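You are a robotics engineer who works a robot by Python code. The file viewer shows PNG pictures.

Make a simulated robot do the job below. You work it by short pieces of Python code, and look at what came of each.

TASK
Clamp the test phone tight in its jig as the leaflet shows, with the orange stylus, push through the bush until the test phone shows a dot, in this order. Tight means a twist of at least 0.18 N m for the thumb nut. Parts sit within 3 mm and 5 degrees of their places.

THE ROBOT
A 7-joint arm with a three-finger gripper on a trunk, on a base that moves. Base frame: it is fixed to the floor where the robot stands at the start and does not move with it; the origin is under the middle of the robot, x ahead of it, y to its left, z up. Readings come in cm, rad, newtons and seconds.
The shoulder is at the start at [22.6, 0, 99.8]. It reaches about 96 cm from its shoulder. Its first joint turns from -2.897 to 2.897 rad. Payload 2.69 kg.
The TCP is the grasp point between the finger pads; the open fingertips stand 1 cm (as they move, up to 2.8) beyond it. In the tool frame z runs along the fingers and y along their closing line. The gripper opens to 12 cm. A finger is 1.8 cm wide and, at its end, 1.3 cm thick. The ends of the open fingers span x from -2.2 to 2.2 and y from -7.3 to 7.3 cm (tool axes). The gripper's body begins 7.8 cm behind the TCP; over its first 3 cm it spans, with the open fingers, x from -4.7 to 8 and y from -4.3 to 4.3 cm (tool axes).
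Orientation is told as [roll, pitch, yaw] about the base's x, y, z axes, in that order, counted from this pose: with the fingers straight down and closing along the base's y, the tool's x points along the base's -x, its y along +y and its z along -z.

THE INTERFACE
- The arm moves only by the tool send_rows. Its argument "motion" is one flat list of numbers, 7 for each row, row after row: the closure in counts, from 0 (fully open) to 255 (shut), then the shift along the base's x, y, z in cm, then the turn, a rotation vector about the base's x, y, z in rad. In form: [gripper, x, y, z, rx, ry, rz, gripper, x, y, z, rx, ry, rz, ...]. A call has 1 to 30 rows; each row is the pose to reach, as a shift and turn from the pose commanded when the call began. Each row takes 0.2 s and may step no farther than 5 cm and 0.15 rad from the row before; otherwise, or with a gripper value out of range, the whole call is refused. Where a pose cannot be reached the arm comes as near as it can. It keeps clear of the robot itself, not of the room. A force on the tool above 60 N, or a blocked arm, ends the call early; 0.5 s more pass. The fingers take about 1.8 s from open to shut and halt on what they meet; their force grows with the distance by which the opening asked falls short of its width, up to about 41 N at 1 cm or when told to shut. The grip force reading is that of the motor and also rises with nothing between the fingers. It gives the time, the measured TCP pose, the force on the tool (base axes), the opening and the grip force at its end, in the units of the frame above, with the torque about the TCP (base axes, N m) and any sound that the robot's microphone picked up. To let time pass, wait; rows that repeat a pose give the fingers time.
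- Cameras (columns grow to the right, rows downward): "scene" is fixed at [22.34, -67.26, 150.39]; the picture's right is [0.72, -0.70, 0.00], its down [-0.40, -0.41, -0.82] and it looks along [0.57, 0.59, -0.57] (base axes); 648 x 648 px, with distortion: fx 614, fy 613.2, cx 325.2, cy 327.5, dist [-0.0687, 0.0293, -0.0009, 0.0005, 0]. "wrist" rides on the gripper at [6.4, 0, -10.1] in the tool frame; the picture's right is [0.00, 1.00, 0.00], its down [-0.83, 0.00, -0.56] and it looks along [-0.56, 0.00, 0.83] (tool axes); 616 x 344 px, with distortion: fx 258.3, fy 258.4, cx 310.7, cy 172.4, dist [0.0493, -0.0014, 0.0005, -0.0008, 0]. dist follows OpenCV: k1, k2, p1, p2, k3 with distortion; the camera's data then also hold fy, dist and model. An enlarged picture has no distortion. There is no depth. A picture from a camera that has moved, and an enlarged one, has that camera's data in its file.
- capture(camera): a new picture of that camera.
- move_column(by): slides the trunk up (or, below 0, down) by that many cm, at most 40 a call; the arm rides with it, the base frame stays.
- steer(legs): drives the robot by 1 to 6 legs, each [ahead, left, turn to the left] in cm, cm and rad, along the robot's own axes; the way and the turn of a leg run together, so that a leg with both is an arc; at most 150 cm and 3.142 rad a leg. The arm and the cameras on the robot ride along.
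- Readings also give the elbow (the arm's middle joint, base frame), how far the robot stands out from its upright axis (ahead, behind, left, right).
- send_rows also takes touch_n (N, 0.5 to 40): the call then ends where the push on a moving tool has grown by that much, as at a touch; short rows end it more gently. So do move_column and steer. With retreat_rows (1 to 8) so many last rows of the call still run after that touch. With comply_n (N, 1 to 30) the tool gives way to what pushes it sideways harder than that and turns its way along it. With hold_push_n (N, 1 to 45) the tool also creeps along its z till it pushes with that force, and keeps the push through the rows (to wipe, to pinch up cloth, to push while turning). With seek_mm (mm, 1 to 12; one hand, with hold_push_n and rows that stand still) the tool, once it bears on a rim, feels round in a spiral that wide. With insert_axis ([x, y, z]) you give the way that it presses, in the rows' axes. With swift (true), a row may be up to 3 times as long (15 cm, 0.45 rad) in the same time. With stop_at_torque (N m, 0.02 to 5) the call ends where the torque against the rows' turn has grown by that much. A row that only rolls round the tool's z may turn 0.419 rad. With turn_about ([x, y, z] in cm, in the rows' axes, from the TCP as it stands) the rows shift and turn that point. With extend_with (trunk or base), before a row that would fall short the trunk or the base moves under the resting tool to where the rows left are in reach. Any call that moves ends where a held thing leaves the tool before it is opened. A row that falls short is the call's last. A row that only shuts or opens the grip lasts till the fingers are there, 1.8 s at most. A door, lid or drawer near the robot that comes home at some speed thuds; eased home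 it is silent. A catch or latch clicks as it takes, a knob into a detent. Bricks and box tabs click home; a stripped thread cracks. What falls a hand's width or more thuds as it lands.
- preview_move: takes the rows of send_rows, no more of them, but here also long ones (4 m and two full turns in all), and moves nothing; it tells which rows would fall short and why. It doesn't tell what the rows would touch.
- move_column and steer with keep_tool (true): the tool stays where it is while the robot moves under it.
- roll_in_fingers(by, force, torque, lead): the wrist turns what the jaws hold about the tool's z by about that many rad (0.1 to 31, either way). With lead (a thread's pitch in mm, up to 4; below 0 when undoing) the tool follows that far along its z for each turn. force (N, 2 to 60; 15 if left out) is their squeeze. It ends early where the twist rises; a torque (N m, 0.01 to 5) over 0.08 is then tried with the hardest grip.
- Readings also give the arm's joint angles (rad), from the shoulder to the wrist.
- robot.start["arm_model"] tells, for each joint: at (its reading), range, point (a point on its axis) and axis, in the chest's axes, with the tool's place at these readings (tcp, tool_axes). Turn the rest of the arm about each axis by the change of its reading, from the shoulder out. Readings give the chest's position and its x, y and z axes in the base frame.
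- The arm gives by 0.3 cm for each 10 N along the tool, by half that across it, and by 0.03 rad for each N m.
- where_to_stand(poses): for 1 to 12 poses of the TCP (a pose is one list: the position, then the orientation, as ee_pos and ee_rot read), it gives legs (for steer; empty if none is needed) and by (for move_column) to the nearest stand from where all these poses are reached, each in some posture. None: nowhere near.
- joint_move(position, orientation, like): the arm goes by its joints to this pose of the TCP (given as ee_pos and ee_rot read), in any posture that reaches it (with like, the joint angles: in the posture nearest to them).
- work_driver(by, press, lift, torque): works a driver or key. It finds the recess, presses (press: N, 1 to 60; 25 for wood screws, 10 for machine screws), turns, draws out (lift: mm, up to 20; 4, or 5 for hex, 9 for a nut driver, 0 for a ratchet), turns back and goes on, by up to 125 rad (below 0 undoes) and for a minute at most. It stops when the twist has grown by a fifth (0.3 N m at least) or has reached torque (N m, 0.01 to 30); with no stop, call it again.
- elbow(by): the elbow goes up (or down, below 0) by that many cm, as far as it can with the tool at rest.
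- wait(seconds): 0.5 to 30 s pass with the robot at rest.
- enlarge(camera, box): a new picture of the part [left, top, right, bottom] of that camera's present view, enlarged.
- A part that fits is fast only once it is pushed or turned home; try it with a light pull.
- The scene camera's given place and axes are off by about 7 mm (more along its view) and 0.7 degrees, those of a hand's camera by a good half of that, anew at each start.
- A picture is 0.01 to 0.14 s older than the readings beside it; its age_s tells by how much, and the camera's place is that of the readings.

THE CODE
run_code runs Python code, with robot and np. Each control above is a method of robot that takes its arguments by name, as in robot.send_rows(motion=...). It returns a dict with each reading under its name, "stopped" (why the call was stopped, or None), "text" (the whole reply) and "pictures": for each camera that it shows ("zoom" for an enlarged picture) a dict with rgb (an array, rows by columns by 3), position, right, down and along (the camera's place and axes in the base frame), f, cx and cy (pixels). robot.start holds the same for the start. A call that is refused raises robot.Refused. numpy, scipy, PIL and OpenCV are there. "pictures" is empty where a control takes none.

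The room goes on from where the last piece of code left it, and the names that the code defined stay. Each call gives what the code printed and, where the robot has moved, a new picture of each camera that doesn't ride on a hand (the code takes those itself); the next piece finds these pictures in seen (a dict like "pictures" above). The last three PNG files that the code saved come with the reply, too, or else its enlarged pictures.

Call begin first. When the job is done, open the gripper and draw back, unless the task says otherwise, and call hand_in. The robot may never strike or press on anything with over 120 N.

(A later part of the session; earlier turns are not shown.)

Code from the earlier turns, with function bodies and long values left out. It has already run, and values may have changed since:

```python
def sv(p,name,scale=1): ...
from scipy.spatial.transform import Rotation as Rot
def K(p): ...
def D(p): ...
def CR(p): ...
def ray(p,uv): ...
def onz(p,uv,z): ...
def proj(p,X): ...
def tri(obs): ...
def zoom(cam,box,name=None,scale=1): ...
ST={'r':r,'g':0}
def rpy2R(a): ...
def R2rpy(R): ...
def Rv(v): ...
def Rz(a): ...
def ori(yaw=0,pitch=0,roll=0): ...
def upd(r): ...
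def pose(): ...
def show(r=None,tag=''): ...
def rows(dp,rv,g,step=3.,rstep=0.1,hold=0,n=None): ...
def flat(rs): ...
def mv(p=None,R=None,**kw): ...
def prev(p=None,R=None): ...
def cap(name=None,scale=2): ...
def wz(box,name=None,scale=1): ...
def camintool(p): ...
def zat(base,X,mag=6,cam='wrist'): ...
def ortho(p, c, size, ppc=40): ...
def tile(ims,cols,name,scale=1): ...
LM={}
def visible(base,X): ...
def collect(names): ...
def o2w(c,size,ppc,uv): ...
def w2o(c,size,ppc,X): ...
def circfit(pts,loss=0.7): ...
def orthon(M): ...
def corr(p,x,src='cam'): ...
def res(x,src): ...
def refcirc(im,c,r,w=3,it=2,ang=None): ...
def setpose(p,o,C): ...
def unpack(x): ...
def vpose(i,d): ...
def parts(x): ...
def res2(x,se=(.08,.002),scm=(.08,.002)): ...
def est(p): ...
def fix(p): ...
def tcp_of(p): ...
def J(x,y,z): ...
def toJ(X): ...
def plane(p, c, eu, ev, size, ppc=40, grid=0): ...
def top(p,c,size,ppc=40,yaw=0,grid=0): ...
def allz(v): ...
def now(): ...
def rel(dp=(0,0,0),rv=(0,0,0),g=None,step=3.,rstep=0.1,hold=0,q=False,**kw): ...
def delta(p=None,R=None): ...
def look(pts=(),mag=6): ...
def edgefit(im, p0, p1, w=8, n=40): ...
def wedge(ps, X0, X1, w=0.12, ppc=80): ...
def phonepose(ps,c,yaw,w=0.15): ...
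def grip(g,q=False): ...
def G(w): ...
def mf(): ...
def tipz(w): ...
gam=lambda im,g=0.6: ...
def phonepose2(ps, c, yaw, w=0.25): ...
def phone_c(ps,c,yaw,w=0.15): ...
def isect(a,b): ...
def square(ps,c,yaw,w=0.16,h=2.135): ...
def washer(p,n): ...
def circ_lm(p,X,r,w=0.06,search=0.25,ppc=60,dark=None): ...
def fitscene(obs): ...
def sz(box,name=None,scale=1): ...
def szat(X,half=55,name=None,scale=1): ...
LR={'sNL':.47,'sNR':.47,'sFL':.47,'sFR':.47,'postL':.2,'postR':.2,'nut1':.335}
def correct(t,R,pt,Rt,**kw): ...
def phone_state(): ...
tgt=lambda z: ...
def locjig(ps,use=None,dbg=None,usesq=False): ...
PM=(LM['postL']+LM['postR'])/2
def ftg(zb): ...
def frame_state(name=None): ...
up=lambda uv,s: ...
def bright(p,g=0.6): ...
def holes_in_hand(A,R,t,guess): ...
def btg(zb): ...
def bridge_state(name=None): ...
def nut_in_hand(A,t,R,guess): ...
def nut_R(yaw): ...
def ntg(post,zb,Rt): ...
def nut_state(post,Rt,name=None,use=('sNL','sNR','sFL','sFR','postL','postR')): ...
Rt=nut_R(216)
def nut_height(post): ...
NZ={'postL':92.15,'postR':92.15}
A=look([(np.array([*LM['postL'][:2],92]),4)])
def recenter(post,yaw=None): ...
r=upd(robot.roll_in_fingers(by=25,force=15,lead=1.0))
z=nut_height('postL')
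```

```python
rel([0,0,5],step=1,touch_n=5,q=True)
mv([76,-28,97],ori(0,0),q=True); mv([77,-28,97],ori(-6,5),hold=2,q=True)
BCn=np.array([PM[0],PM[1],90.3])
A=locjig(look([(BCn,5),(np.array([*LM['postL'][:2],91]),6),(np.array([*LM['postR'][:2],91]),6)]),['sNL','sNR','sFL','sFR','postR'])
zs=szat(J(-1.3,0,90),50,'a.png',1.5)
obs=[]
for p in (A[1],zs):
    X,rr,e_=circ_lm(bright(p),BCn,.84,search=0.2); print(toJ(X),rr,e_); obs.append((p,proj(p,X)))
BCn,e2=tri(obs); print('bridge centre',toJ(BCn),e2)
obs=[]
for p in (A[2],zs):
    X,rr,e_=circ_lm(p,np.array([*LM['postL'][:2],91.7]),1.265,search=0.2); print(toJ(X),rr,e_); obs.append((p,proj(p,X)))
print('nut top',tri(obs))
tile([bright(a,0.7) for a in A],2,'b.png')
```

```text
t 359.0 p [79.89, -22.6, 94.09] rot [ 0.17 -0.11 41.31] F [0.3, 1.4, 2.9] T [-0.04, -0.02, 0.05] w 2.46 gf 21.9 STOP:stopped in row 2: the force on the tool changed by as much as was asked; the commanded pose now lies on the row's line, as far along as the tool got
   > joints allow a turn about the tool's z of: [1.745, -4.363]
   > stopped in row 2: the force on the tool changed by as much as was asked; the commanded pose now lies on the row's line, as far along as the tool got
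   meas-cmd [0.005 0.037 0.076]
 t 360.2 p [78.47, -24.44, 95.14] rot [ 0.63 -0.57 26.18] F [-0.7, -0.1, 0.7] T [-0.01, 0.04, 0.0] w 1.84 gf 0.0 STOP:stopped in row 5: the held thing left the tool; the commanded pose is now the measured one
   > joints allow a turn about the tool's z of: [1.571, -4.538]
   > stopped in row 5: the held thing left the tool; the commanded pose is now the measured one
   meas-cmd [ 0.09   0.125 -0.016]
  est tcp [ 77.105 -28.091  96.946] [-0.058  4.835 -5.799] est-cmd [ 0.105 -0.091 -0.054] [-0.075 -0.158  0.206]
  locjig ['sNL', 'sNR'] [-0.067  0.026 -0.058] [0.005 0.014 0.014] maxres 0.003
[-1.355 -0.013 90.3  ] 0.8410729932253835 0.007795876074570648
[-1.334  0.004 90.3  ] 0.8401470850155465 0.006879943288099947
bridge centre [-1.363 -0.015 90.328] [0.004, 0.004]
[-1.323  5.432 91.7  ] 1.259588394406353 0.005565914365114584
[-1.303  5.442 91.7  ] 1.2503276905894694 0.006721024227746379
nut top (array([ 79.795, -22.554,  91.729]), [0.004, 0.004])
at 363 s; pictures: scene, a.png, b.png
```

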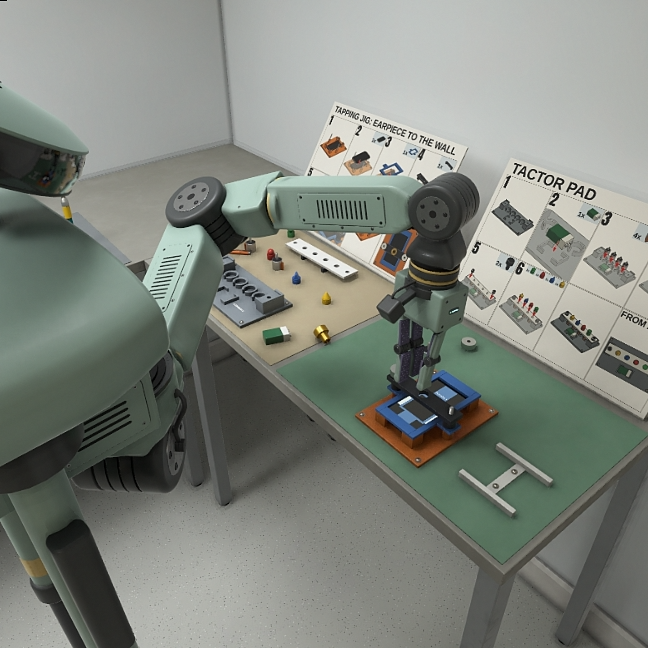

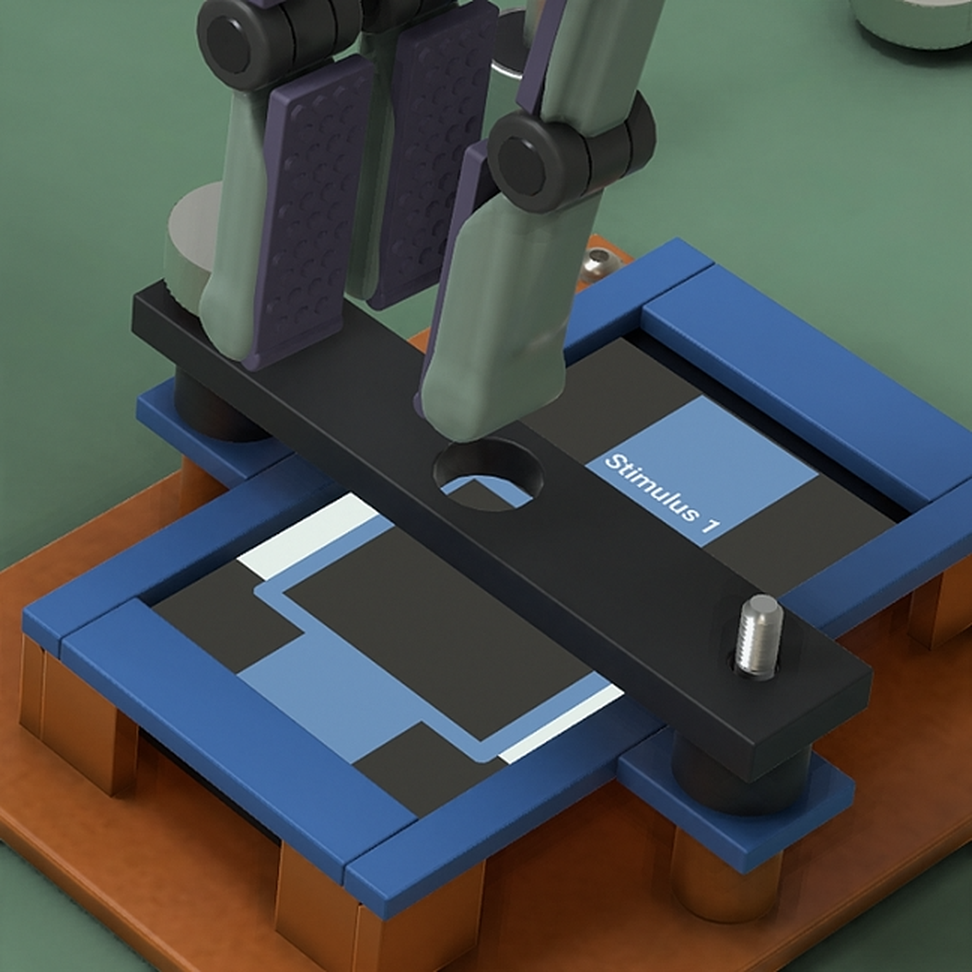

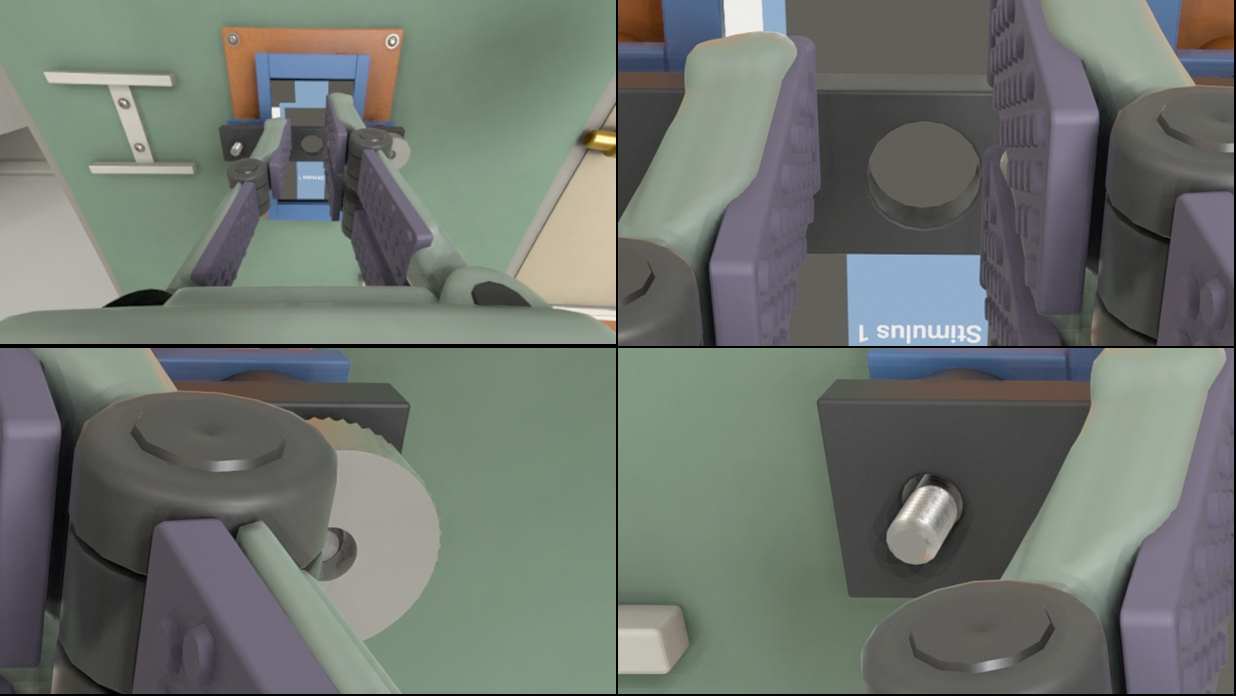

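```python
_rel=rel
def rel(*a,may_stop=False,**kw):
    r=_rel(*a,**kw)
    if r['stopped'] and not may_stop: raise RuntimeError('stopped: '+str(r['stopped']))
    return r
def roll(**kw):
    r=upd(robot.roll_in_fingers(**kw)); show(r); ST['g']=G(r['width']); ST['cmd']=now(); print('  tcp',ST['cmd'][0],r['joint angles']); return r
grip(G(3.9),True)
N2=LM['nut2'].copy()
z=szat(N2,20); o=z['position']; u=(N2-o)*[1,1,0]; u/=np.linalg.norm(u); sd=np.cross(u,[0,0,1])
i1=plane(z,N2-u*1.27+[0,0,-0.7],sd,[0,0,1],(3.4,2.6),170,0.1*2)
Xn=np.array([*LM['postL'][:2],91.73]); 
mv([88,-24,99],ori(20,0),q=True)
z=szat(Xn,20); u=(Xn-o)*[1,1,0]; u/=np.linalg.norm(u); sd=np.cross(u,[0,0,1])
i2=plane(z,Xn-u*1.27+[0,0,-0.7],sd,[0,0,1],(3.4,2.6),170,0.1*2)
tile([gam(i1,.7),gam(i2,.7)],2,'a.png')
Rn=ori(60,0)
mv([N2[0],N2[1],95],Rn,q=True); mv([N2[0],N2[1],90.5],Rn,step=1.2,hold=2,q=True)
A=look([(N2,4)]); t,R=tcp_of(A[0]); X,rr,e_=circ_lm(A[1],N2,1.265); print(X-N2,R.T@(X-t),rr,e_)
tile([A[0],A[1]],1,'b.png',1.3)
```

```text
est tcp [ 99.632 -22.492  90.523] [-0.013  0.025 59.999] est-cmd [ 0.065 -0.107  0.023] [-0.028  0.001 -0.001]
[-0.069 -0.003  0.   ] [-0.025  0.169  4.011] 1.2803362457371545 0.005820902843316608
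at 368 s; pictures: scene, a.png, b.png
```

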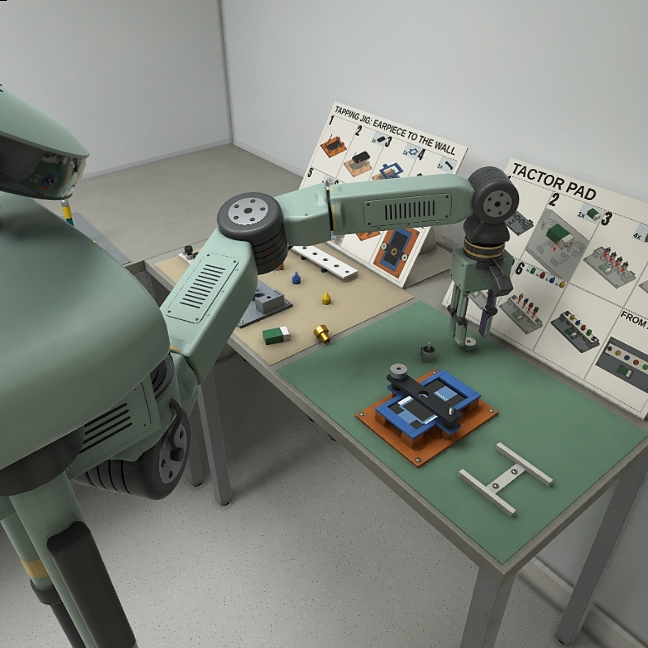

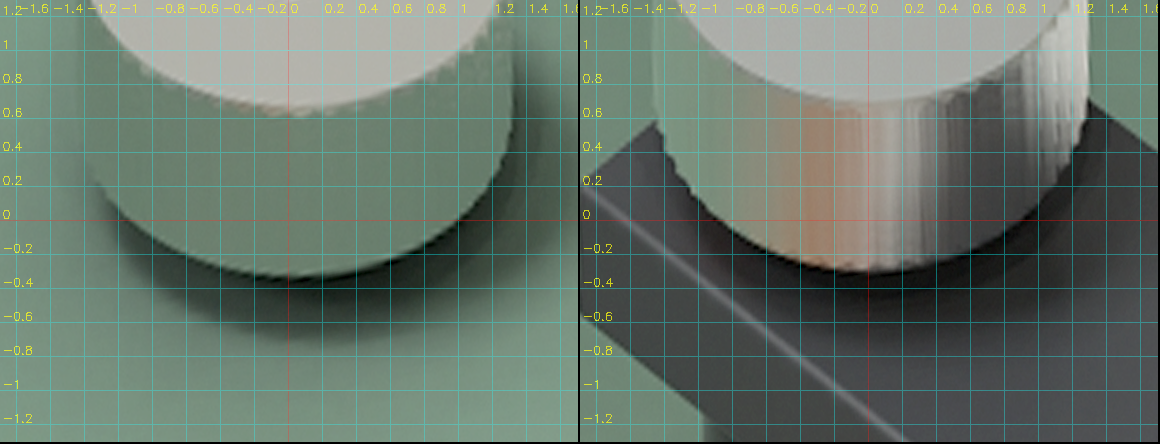

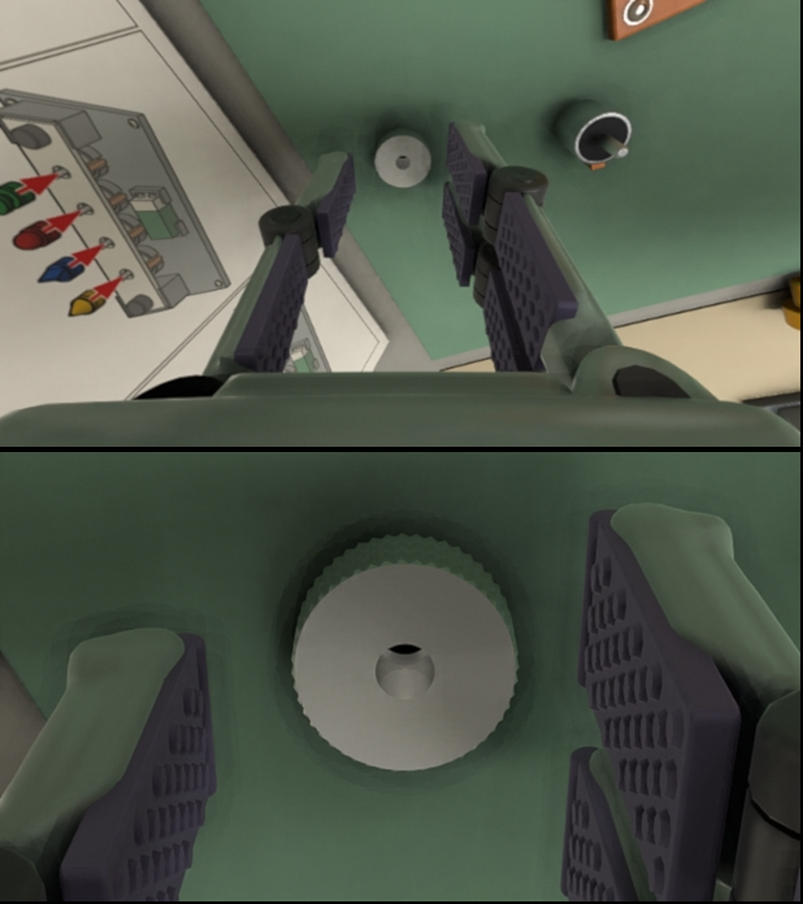

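```python
del LR['nut2']; NH=1.4
off=(X-t)-R@[0,0.05,0]
rel([off[0]*0.7,off[1]*0.7,88.3-t[2]],step=0.4,touch_n=3,hold=1,q=True)
grip(G(3.0),True); grip(G(1.8)); print(mf())
def nut_in_hand(A,t,R,guess):
    X0=t+R@guess; z=setpose(zat(A[0],X0,5),A[0]['position'],CR(A[0]).T)
    X2,r2,e2=circ_lm(z,X0,1.265,search=0.3); v=R.T@(X2-t); print('  nut in hand',v,round(r2,3),round(e2,4)); return v,z
A=look(); t,R=tcp_of(A[0]); NT,z=nut_in_hand(A,t,R,R.T@(N2-t)); Rn0=R.copy()
rel([0,0,2],step=0.5,hold=2)
A=look(); t,R=tcp_of(A[0]); NT2,z=nut_in_hand(A,t,R,NT)
rel([-3,0,8],step=1.5,q=True)
Rt=nut_R(216); p=ntg('postR',95,Rt)
mv(p,nut_R(120),step=1.5,q=True); mv(p,Rt,q=True); mv(ntg('postR',92.3,Rt),Rt,step=0.6,hold=2)
A,t,R,er=nut_state('postR',Rt,'b.png',use=('sNL','sNR','sFL','sFR')); sv(A[0],'a.png',2); print(ST['r']['joint angles'])
```

```text
t 372.1 p [99.52, -22.35, 88.23] rot [ 0.    0.06 59.99] F [-0.5, -0.1, 0.1] T [-0.03, 0.01, -0.01] w 2.52 gf 26.6 
   > mean force: [0.13, -0.16, -0.19]
   > joints allow a turn about the tool's z of: [1.571, -4.363]
[ 0.16 -0.09  0.  ]
  est tcp [ 99.484 -22.35   88.268] [ 0.035  0.024 59.951] est-cmd [-0.02  -0.021 -0.01 ] [-0.003  0.043 -0.049]
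  nut in hand [0.017 0.075 1.756] 1.277 0.0054
 t 374.4 p [99.58, -22.28, 90.24] rot [ 0.    0.06 59.99] F [0.9, 0.4, 1.1] T [0.01, 0.01, 0.02] w 2.52 gf 25.9 
   > mean force: [-0.23, 0.31, 0.16]
   > joints allow a turn about the tool's z of: [1.571, -4.363]
   meas-cmd [ 0.076  0.05  -0.037]
  est tcp [ 99.496 -22.345  90.212] [-0.037  0.029 59.988] est-cmd [-0.008 -0.016 -0.065] [-0.043 -0.017 -0.012]
  nut in hand [0.017 0.075 1.756] 1.275 0.0022
 t 384.4 p [78.74, -33.32, 95.38] rot [   0.      0.17 -144.04] F [-0.3, 0.2, -0.1] T [-0.01, 0.01, 0.04] w 2.52 gf 26.0 
   > mean force: [-0.18, 0.17, -0.22]
   > joints allow a turn about the tool's z of: [5.061, -1.047]
   meas-cmd [ 0.156 -0.046 -0.076]
  est tcp [ 78.59  -33.396  95.358] [   0.009    0.122 -144.043] est-cmd [ 0.006 -0.122 -0.098] [ 0.079 -0.063 -0.043]
  locjig ['sNL'] [-0.031  0.024  0.027] [0.007 0.009 0.   ] maxres 0.001
  wrist [-0.024 -0.091  0.717] scene [0.167 0.003 0.717] 0.338 0.002 rot err [ 0.086 -0.054 -0.043]
[-0.621, 1.946, 1.302, 1.925, 1.124, 1.676, -2.004]
at 384 s; pictures: scene, b.png, a.png
```

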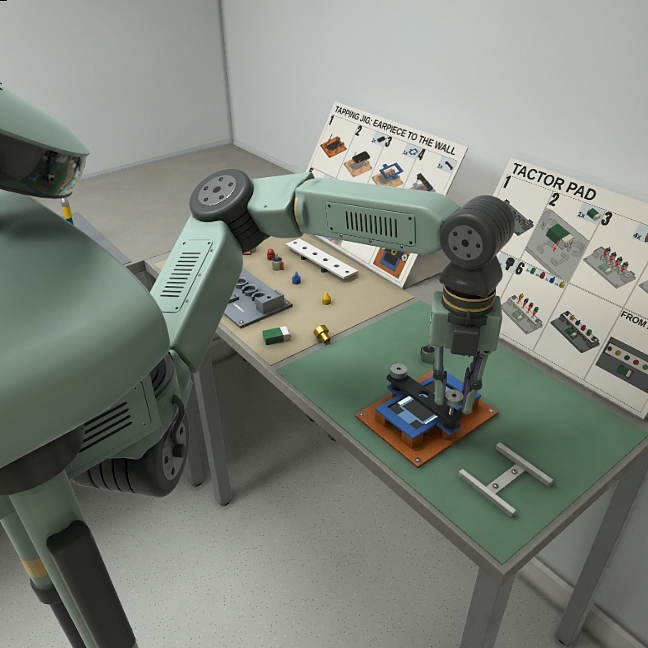

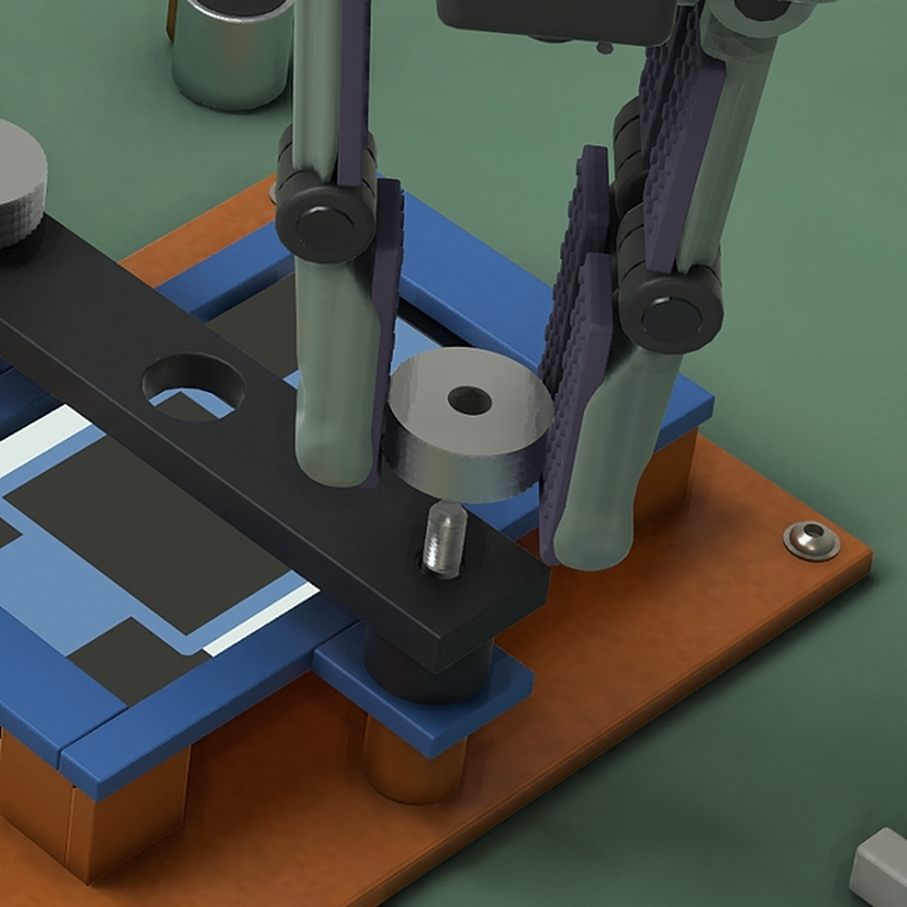

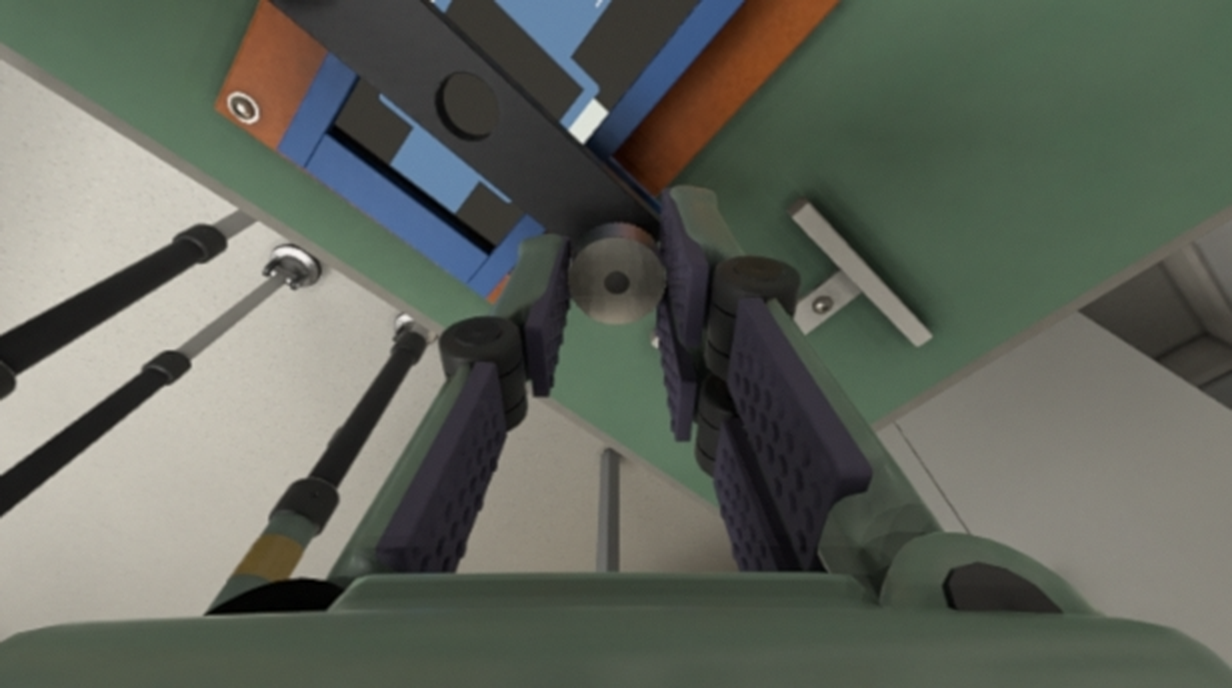

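```python
LM['bH']=BCn.copy(); LR['bH']=.84
LM['nutL']=np.array([79.8,-22.56,91.73]); LR['nutL']=1.262
def nut_tri(post,name=None):
    A=locjig(look(),['sNL','sNR','sFL','sFR','bH']); t,R=tcp_of(A[0]); X0=t+R@NT
    zs=szat(X0-[0,0,1],40,name,1.4); zw=setpose(zat(A[0],X0,5),A[0]['position'],CR(A[0]).T)
    Xs,r1,_=circ_lm(zs,X0,.335,search=0.3); Xw,r2,_=circ_lm(zw,X0,1.265,search=0.2)
    X,e2=tri([(zs,proj(zs,Xs)),(zw,proj(zw,Xw))]); er=X+R@Rn0.T@np.array([0,0,-NH])-LM[post]
    print('  nut-post',er,e2,'in hand',R.T@(X-t),round(r2,3)); return t,R,er
t,R,er=nut_tri('postR')
rel([-er[0]*0.7,-er[1]*0.7,-(er[2]-0.15)],step=0.15,hold=2,q=True)
t,R,er=nut_tri('postR','b.png')
```

```text
est tcp [ 78.59  -33.396  95.358] [   0.009    0.122 -144.043] est-cmd [ 0.006 -0.122 -0.098] [ 0.079 -0.063 -0.043]
  locjig ['sNL', 'bH'] [-0.008  0.008  0.06 ] [0.012 0.015 0.004] maxres 0.003
  nut-post [ 0.041 -0.072  0.842] [0.0, 0.0] in hand [0.072 0.071 1.665] 1.278
  est tcp [ 78.567 -33.222  94.695] [   0.014    0.021 -144.084] est-cmd [ 0.012  0.002 -0.068] [ 0.016  0.015 -0.084]
  locjig ['sNL'] [-0.029 -0.019  0.007] [-0.003  0.006  0.004] maxres 0.001
  nut-post [0.006 0.065 0.144] [0.01, 0.01] in hand [0.079 0.08  1.646] 1.278
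at 386 s; pictures: scene, b.png
```

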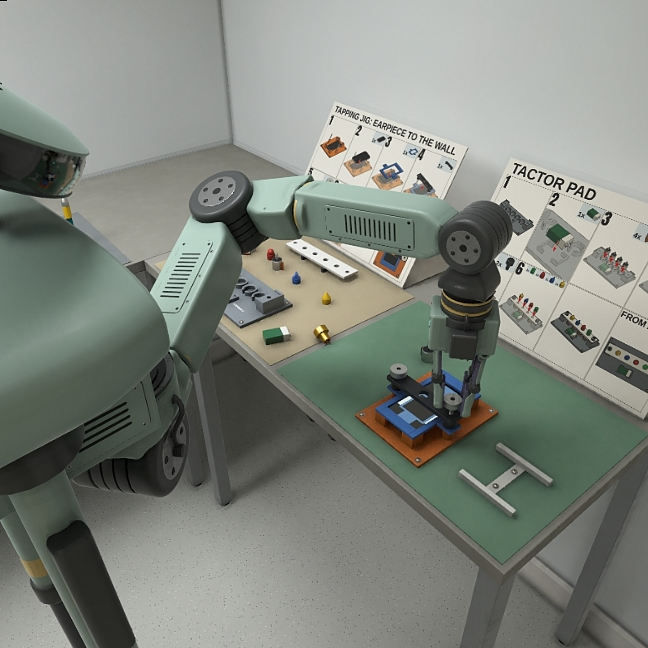

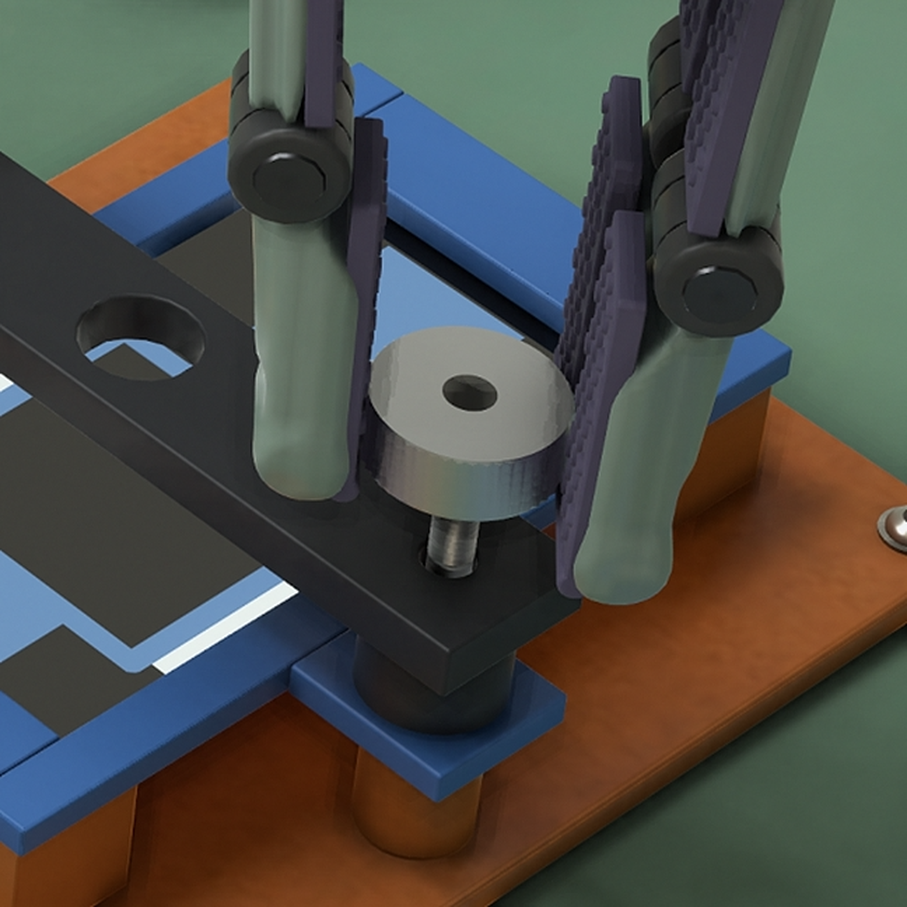

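```python
NT=np.array([0.075,0.075,1.655])
r=rel([0,-0.035,-0.75],step=0.05,touch_n=2.5,may_stop=True); print(mf())
t,R,er=nut_tri('postR')
if not r['stopped']:
  for k in range(8):
    r=rel([0,0,-0.06],q=True); f=mf(); print(round(ST['cmd'][0][2],2),f,ST['r']['torque'])
    if f[2]>2: break
t,R,er=nut_tri('postR','b.png'); nut_height('postR')
```

```text
t 388.1 p [78.68, -33.4, 94.4] rot [   0.      0.11 -144.1 ] F [0.1, 0.7, -0.9] T [0.0, 0.02, -0.02] w 2.52 gf 26.0 STOP:stopped in row 9: the force on the tool changed by as much as was asked; the commanded pose now lies on the row's line, as far along as the tool got
   > joints allow a turn about the tool's z of: [5.061, -1.047]
   > stopped in row 9: the force on the tool changed by as much as was asked; the commanded pose now lies on the row's line, as far along as the tool got
   meas-cmd [ 0.047  0.025 -0.017]
[ 0.31  0.39 -0.12]
  est tcp [ 78.634 -33.427  94.422] [   0.002    0.102 -144.094] est-cmd [ 0.001 -0.001  0.005] [-0.008 -0.006  0.001]
  locjig ['sNL'] [-0.066  0.003  0.034] [0.003 0.015 0.005] maxres 0.001
  nut-post [ 0.015 -0.111 -0.133] [0.009, 0.009] in hand [0.063 0.066 1.678] 1.265
  est tcp [ 78.634 -33.427  94.422] [   0.002    0.102 -144.094] est-cmd [ 0.001 -0.001  0.005] [-0.008 -0.006  0.001]
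  locjig ['sNL'] [-0.066  0.002  0.034] [0.003 0.015 0.005] maxres 0.001
  nut-post [ 0.016 -0.111 -0.133] [0.009, 0.009] in hand [0.064 0.066 1.678] 1.265
  nut top z 91.76 side [ 0.05  -0.084] 1.27 0.0073
at 389 s; pictures: scene, b.png
```

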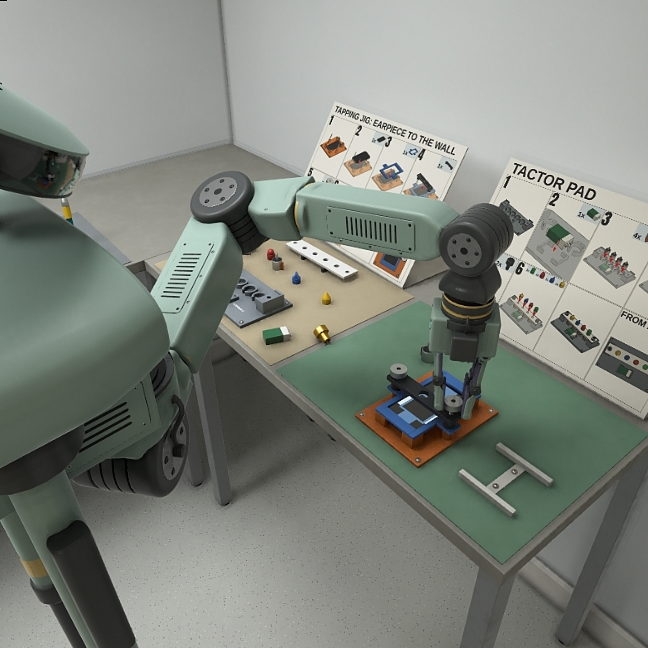

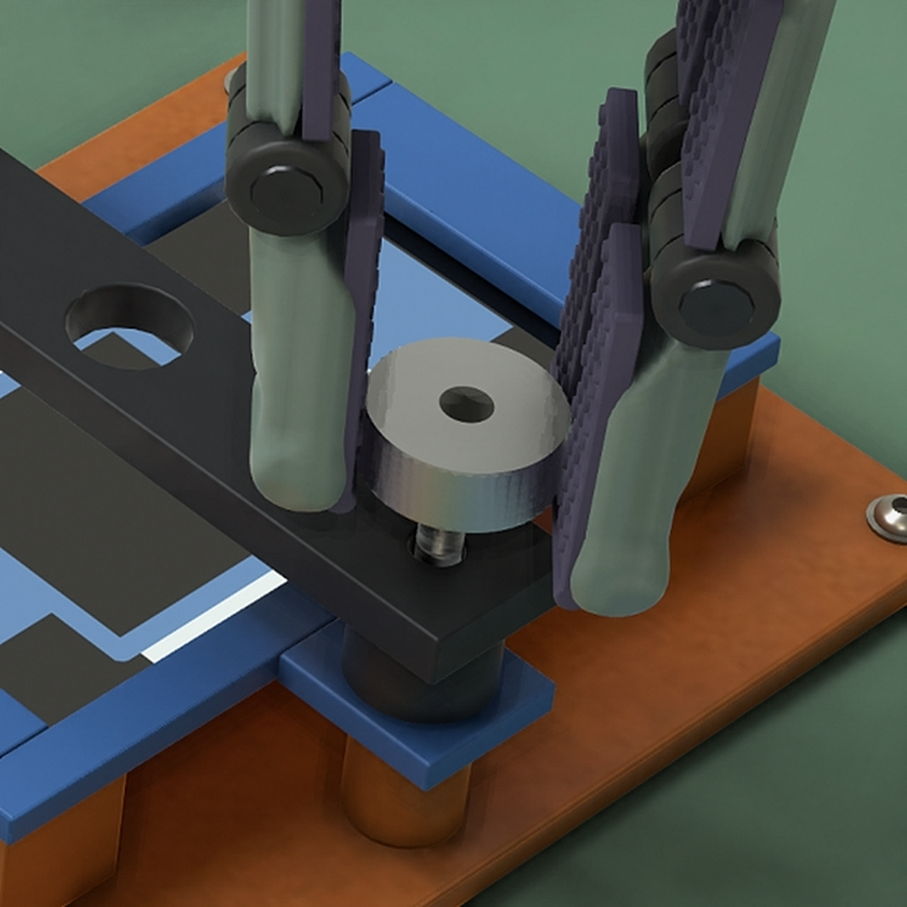

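```python
rel([0,0.02,-0.03],q=True); print(mf()); t,R,er=nut_tri('postR')
for k in range(12):
    r=rel([0,0,-0.08],q=True); f=mf(); print(round(ST['cmd'][0][2],2),f,ST['r']['torque'])
    if f[2]>2.2: break
t,R,er=nut_tri('postR','b.png'); NZ['postR']=er[2]+91.51+NH; nut_height('postR')
```

```text
[-0.15  0.18 -0.34]
  est tcp [ 78.614 -33.365  94.411] [   0.01     0.113 -144.061] est-cmd [-0.019  0.04   0.024] [-0.008 -0.02   0.034]
  locjig ['sNL'] [-0.043  0.008  0.026] [0.004 0.011 0.003] maxres 0.001
  nut-post [ 0.022 -0.044 -0.148] [0.008, 0.008] in hand [0.065 0.067 1.674] 1.265
94.31 [-0.03  0.11  0.05] [-0.02, -0.01, -0.01]
94.23 [ 0.11  0.21 -0.14] [0.03, 0.01, 0.0]
94.15 [-0.19 -0.26  0.19] [0.01, 0.03, 0.02]
94.07 [ 0.09  0.12 -0.03] [-0.01, 0.0, 0.0]
93.99 [ 0.31 -0.15  0.01] [-0.02, 0.03, 0.02]
93.91 [ 0.23 -0.17 -0.23] [-0.03, -0.02, -0.01]
93.83 [-1.05  1.07 -1.88] [0.02, 0.03, 0.01]
93.75 [-0.16  0.6  -0.07] [0.05, 0.04, -0.02]
93.67 [0.17 0.34 2.74] [0.01, 0.03, 0.01]
  est tcp [ 78.546 -33.284  93.878] [  -0.018    0.04  -144.098] est-cmd [-0.087  0.121  0.211] [-0.028  0.057 -0.003]
  locjig ['sNL'] [ 0.008 -0.04  -0.022] [-0.009 -0.004  0.003] maxres 0.001
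  nut-post [ 0.001 -0.017 -0.749] [0.008, 0.008] in hand [0.062 0.067 1.693] 1.262
  nut top z 92.154 side [ 0.006 -0.01 ] 1.262 0.0031
at 404 s; pictures: scene, b.png
```

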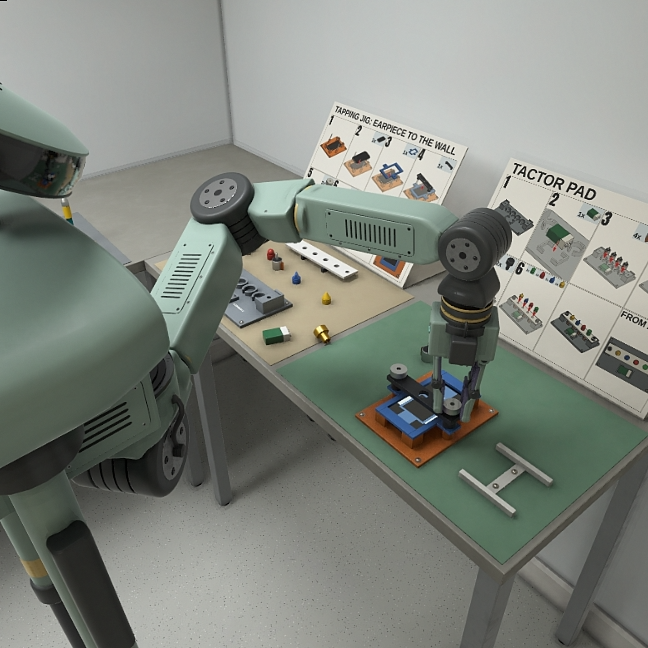

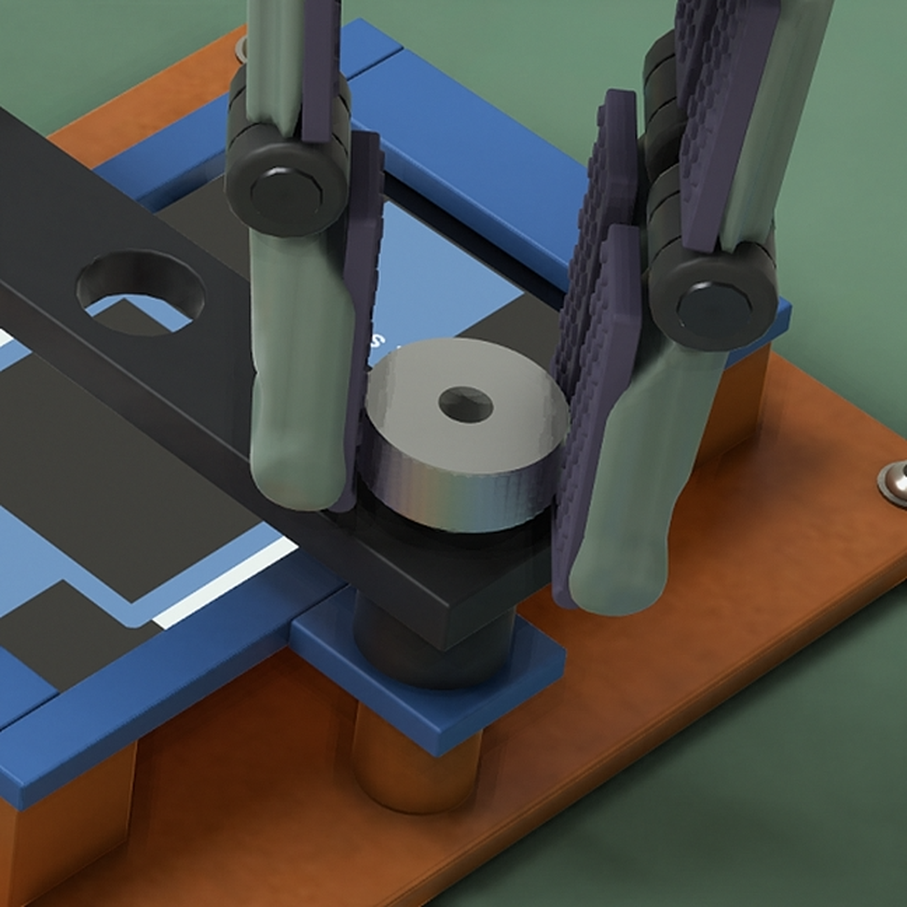

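```python
def recenter(post,yaw=None,h=1.95):
    for k in range(3):
        A=look(); t,R=tcp_of(A[0]); X0=np.array([*LM[post][:2],NZ[post]])
        z=setpose(zat(A[0],X0,4),A[0]['position'],CR(A[0]).T); X,rr,e_=circ_lm(z,X0,1.265,search=0.3,w=0.05)
        y=np.degrees(R2rpy(R)[2]) if yaw is None else yaw
        err=(X+X0)/2+[0,0,h]-t-R@[0,0.03,0]; rv=Rot.from_matrix(ori(y)@R.T).as_rotvec(); print('  centre err',err,np.degrees(R2rpy(R)),round(rr,3))
        if np.linalg.norm(err[:2])<0.08 and abs(err[2])<0.12 and np.linalg.norm(rv)<0.008: break
        rel(err*0.7,rv*(1 if np.linalg.norm(rv)>0.05 else 0.7),hold=1,q=True)
roll(by=6.28,force=15,lead=1.0); nut_height('postR')
recenter('postR')
roll(by=18,force=15,lead=1.0); NZ['postR']-=0.28
z=nut_height('postR'); sv(z,'a.png',1.2)
```

```text
t 421.5 p [78.74, -33.4, 93.67] rot [ 0.17 -0.06 35.98] F [0.6, 0.0, -0.5] T [0.01, 0.0, 0.02] w 3.75 gf 0.1 
   > mean force: [-0.17, -0.12, -0.09]
   > fingers rolled: 6.283
   > strokes: 3
  tcp [ 78.687 -33.416  93.716] [-0.557, 1.726, 1.203, 1.944, 1.283, 1.852, 1.056]
  nut top z 92.054 side [ 0.005 -0.009] 1.259 0.0039
  est tcp [ 78.687 -33.416  93.716] [ 0.145 -0.063 36.013] est-cmd [0. 0. 0.] [0. 0. 0.]
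  centre err [-0.046  0.043  0.288] [ 0.145 -0.063 36.013] 1.269
  est tcp [ 78.772 -33.33   93.956] [ 0.157 -0.065 35.998] est-cmd [0.117 0.055 0.038] [ 0.119  0.03  -0.015]
  centre err [-0.074  0.006  0.048] [ 0.157 -0.065 35.998] 1.275
 t 488.9 p [78.83, -33.33, 93.51] rot [ 0.17 -0.17 84.45] F [-0.6, -0.7, 0.3] T [0.01, 0.0, 0.0] w 3.75 gf 0.1 
   > mean force: [0.03, -0.03, -0.16]
   > fingers rolled: 17.994
   > strokes: 8
  tcp [ 78.717 -33.297  93.556] [-0.637, 1.993, 1.363, 1.939, 1.101, 1.602, 0.316]
  nut top z 91.767 side [ 0.011 -0.019] 1.253 0.0121
at 489 s; pictures: scene, a.png
```

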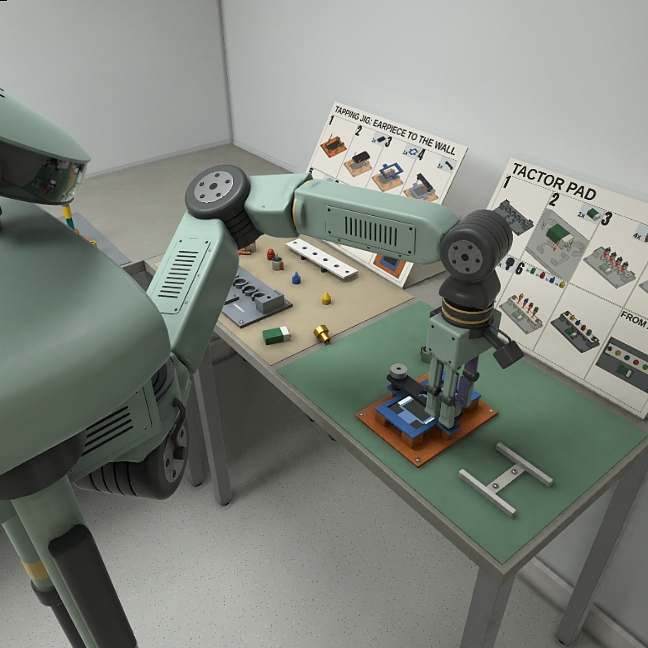

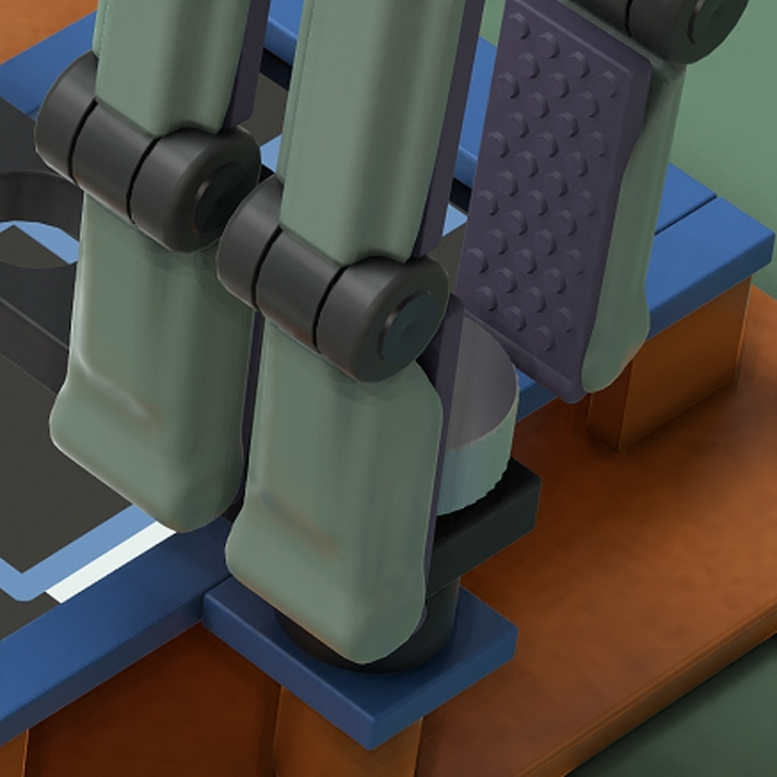

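```python
recenter('postR',yaw=215,h=1.85)
def tz(n=3):
    v=[]
    for k in range(n):
        r=upd(robot.wait(seconds=0.5)); v.append(r['torque'][2])
    return np.mean(v)
grip(G(2.9),True); grip(G(1.5)); print(mf(),tz())
r=rel([0,0,-0.05],[0,0,-3.6],rstep=0.12,stop_at_torque=0.1,may_stop=True); print(mf(),tz())
```

```text
est tcp [ 78.717 -33.297  93.556] [ 0.17  -0.166 84.499] est-cmd [0. 0. 0.] [0. 0. 0.]
  centre err [-0.052 -0.024  0.061] [ 0.17  -0.166 84.499] 1.265
  est tcp [ 78.701 -33.302  93.518] [   0.011    0.021 -144.852] est-cmd [ 0.02   0.012 -0.081] [ 0.003 -0.024  0.148]
  centre err [-0.037  0.044  0.099] [   0.011    0.021 -144.852] 1.258
 t 496.0 p [78.64, -33.34, 93.65] rot [  -0.11    0.   -144.84] F [-2.4, 2.3, -0.5] T [0.02, 0.01, 0.03] w 2.5 gf 36.5 
   > mean force: [-1.32, 1.93, -0.23]
   > joints allow a turn about the tool's z of: [5.061, -1.047]
[-1.88  2.31  0.02] 0.006666666666666667
 t 504.0 p [78.67, -33.32, 93.63] rot [  0.06   0.23 151.32] F [-0.8, -0.4, 0.1] T [0.03, -0.03, -0.08] w 2.5 gf 36.5 STOP:stopped in row 11: the torque grew by the amount asked; the commanded pose is now the measured one
   > joints allow a turn about the tool's z of: [4.014, -2.094]
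   > stopped in row 11: the torque grew by the amount asked; the commanded pose is now the measured one
   meas-cmd [-0.017 -0.005  0.026]
[-0.53 -0.09 -0.12] 0.0
at 507 s; pictures: scene, 796_zoom.png, 799_zoom.png
```

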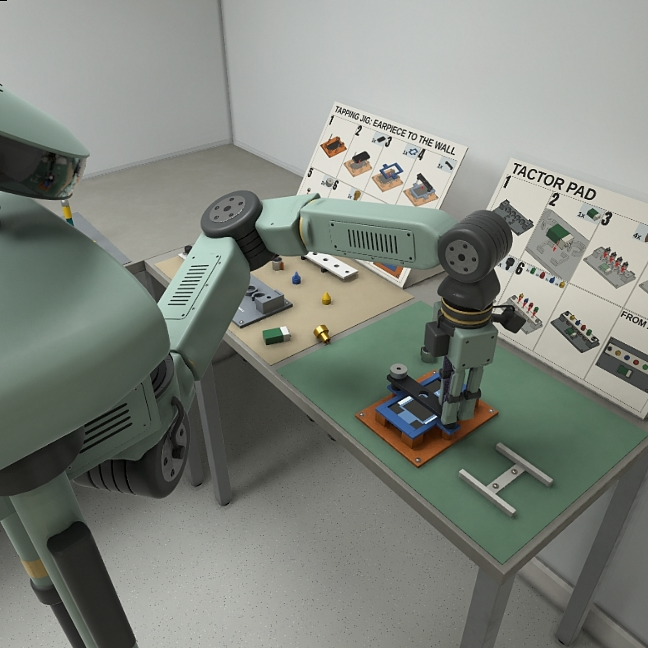

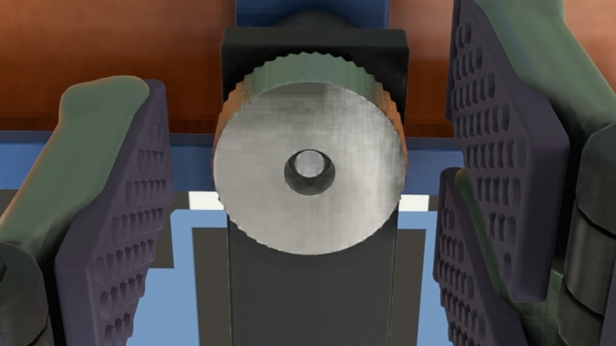

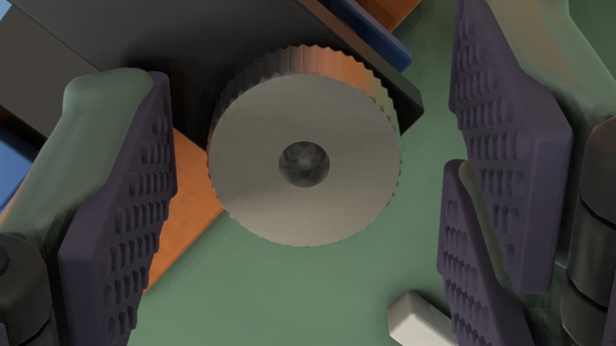

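```python
def tighten(target=0.27,step=0.06,nmax=30):
    for k in range(nmax):
        r=rel([0,0,0],[0,0,-step],q=True); a=r['torque'][2]; b=tz(2)
        hs=[l for l in r['text'].split('\n') if 'heard' in l]
        print(k,round(np.degrees(r['ee_rot'][2]),1),a,round(b,3),r['contact_force'],r['width'],hs)
        if b>=target: break
        if b>0.12: step=min(step,0.04)
tighten(nmax=20)
```

```text
0 148.5 0.13 0.055 [0.3, -0.7, -0.5] 2.5 []
1 145.2 0.14 0.03 [0.4, 0.6, 0.7] 2.5 []
2 141.7 0.15 0.06 [0.1, 0.7, 0.1] 2.5 []
3 138.4 0.13 0.06 [0.6, 0.5, 0.2] 2.5 []
4 134.9 0.13 0.06 [0.2, 0.7, 0.0] 2.5 []
5 131.4 0.11 0.065 [0.2, 0.4, 0.2] 2.5 []
6 128.0 0.13 0.055 [0.4, 0.7, -0.5] 2.5 []
7 124.5 0.15 0.05 [-0.5, -0.5, 0.5] 2.5 []
8 121.0 0.13 0.085 [-0.9, 0.2, 0.0] 2.5 []
9 117.7 0.13 0.05 [0.2, 0.4, 0.2] 2.5 []
10 114.3 0.17 0.12 [1.0, -0.9, -0.6] 2.5 []
11 111.8 0.17 0.05 [-0.4, -1.0, -0.2] 2.5 []
12 109.7 0.19 0.045 [1.9, 1.5, 0.4] 2.5 []
13 107.3 0.16 0.025 [-0.7, 1.6, -0.8] 2.5 []
14 104.9 0.15 0.06 [0.2, 0.2, 0.6] 2.5 []
15 102.9 0.17 0.09 [-0.8, -0.1, -0.1] 2.5 []
16 100.4 0.19 0.08 [-0.5, 0.9, -0.6] 2.5 []
17 98.1 0.22 0.065 [0.6, -0.1, -0.6] 2.5 []
18 95.9 0.17 0.07 [-0.7, 0.2, 0.3] 2.5 []
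19 93.7 0.2 0.075 [2.4, -2.1, -0.2] 2.5 []
at 537 s; pictures: scene
```

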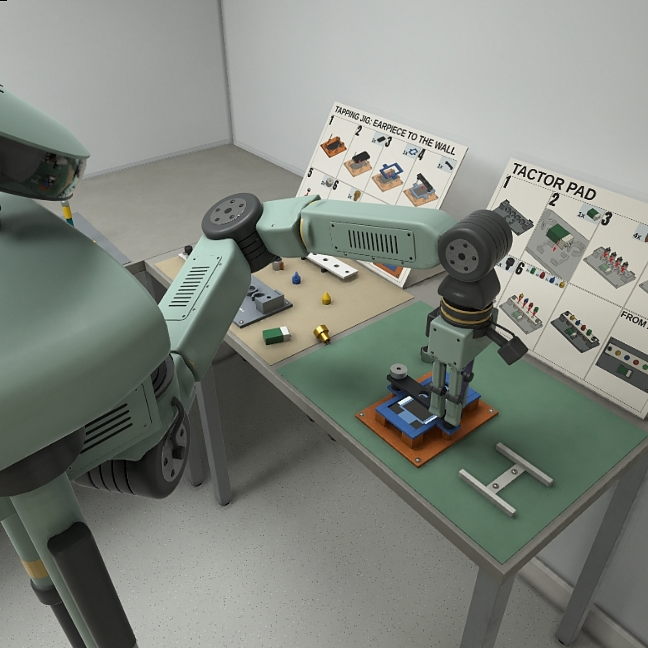

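```python
def tighten(target=0.28,step=0.06,nmax=30):
    h=[]
    for k in range(nmax):
        r=rel([0,0,0],[0,0,-step],q=True); a=r['torque'][2]; h.append(a)
        hs=[l for l in r['text'].split('\n') if 'heard' in l]
        print(k,round(np.degrees(r['ee_rot'][2]),1),a,r['contact_force'],r['width'],hs)
        if hs or a>target+0.07 or (len(h)>=3 and np.mean(h[-3:])>=target): break
tighten(nmax=28)
z=nut_height('postR'); sv(z,'a.png',1.2)
```

```text
0 90.5 0.18 [2.4, -2.2, 0.5] 2.5 []
1 86.7 0.19 [3.0, -1.7, 0.3] 2.5 []
2 83.4 0.19 [0.2, 0.1, 0.8] 2.5 []
3 79.8 0.2 [-0.2, 0.3, -0.4] 2.5 []
4 76.5 0.29 [-0.6, -1.2, 0.1] 2.5 []
5 73.2 0.23 [2.2, -1.6, 0.1] 2.5 []
6 69.6 0.19 [1.0, -1.2, 0.4] 2.5 []
7 66.2 0.18 [1.8, -2.0, -0.2] 2.5 []
8 63.1 0.2 [0.0, -0.9, -0.5] 2.5 []
9 59.2 0.24 [-0.9, -0.2, -0.9] 2.5 []
10 55.9 0.23 [-0.4, -0.9, 0.9] 2.5 []
11 52.3 0.2 [-0.5, -0.2, 2.5] 2.5 []
12 49.2 0.26 [-2.0, -1.8, -0.1] 2.5 []
13 45.6 0.24 [-2.0, -1.8, -0.3] 2.5 []
14 42.2 0.22 [-2.0, -2.5, 0.2] 2.5 []
15 38.7 0.19 [-1.6, -2.1, -0.2] 2.5 []
16 35.2 0.25 [-2.5, -2.9, 0.2] 2.5 []
17 32.0 0.24 [-1.7, -1.2, -0.5] 2.5 []
18 28.1 0.33 [-2.3, -2.0, 0.7] 2.5 []
19 24.9 0.26 [-3.0, -1.9, 0.2] 2.5 []
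20 21.7 0.3 [-1.5, -2.6, 0.3] 2.5 []
  nut top z 91.738 side [ 0.004 -0.007] 1.261 0.0042
at 548 s; pictures: scene, a.png
```

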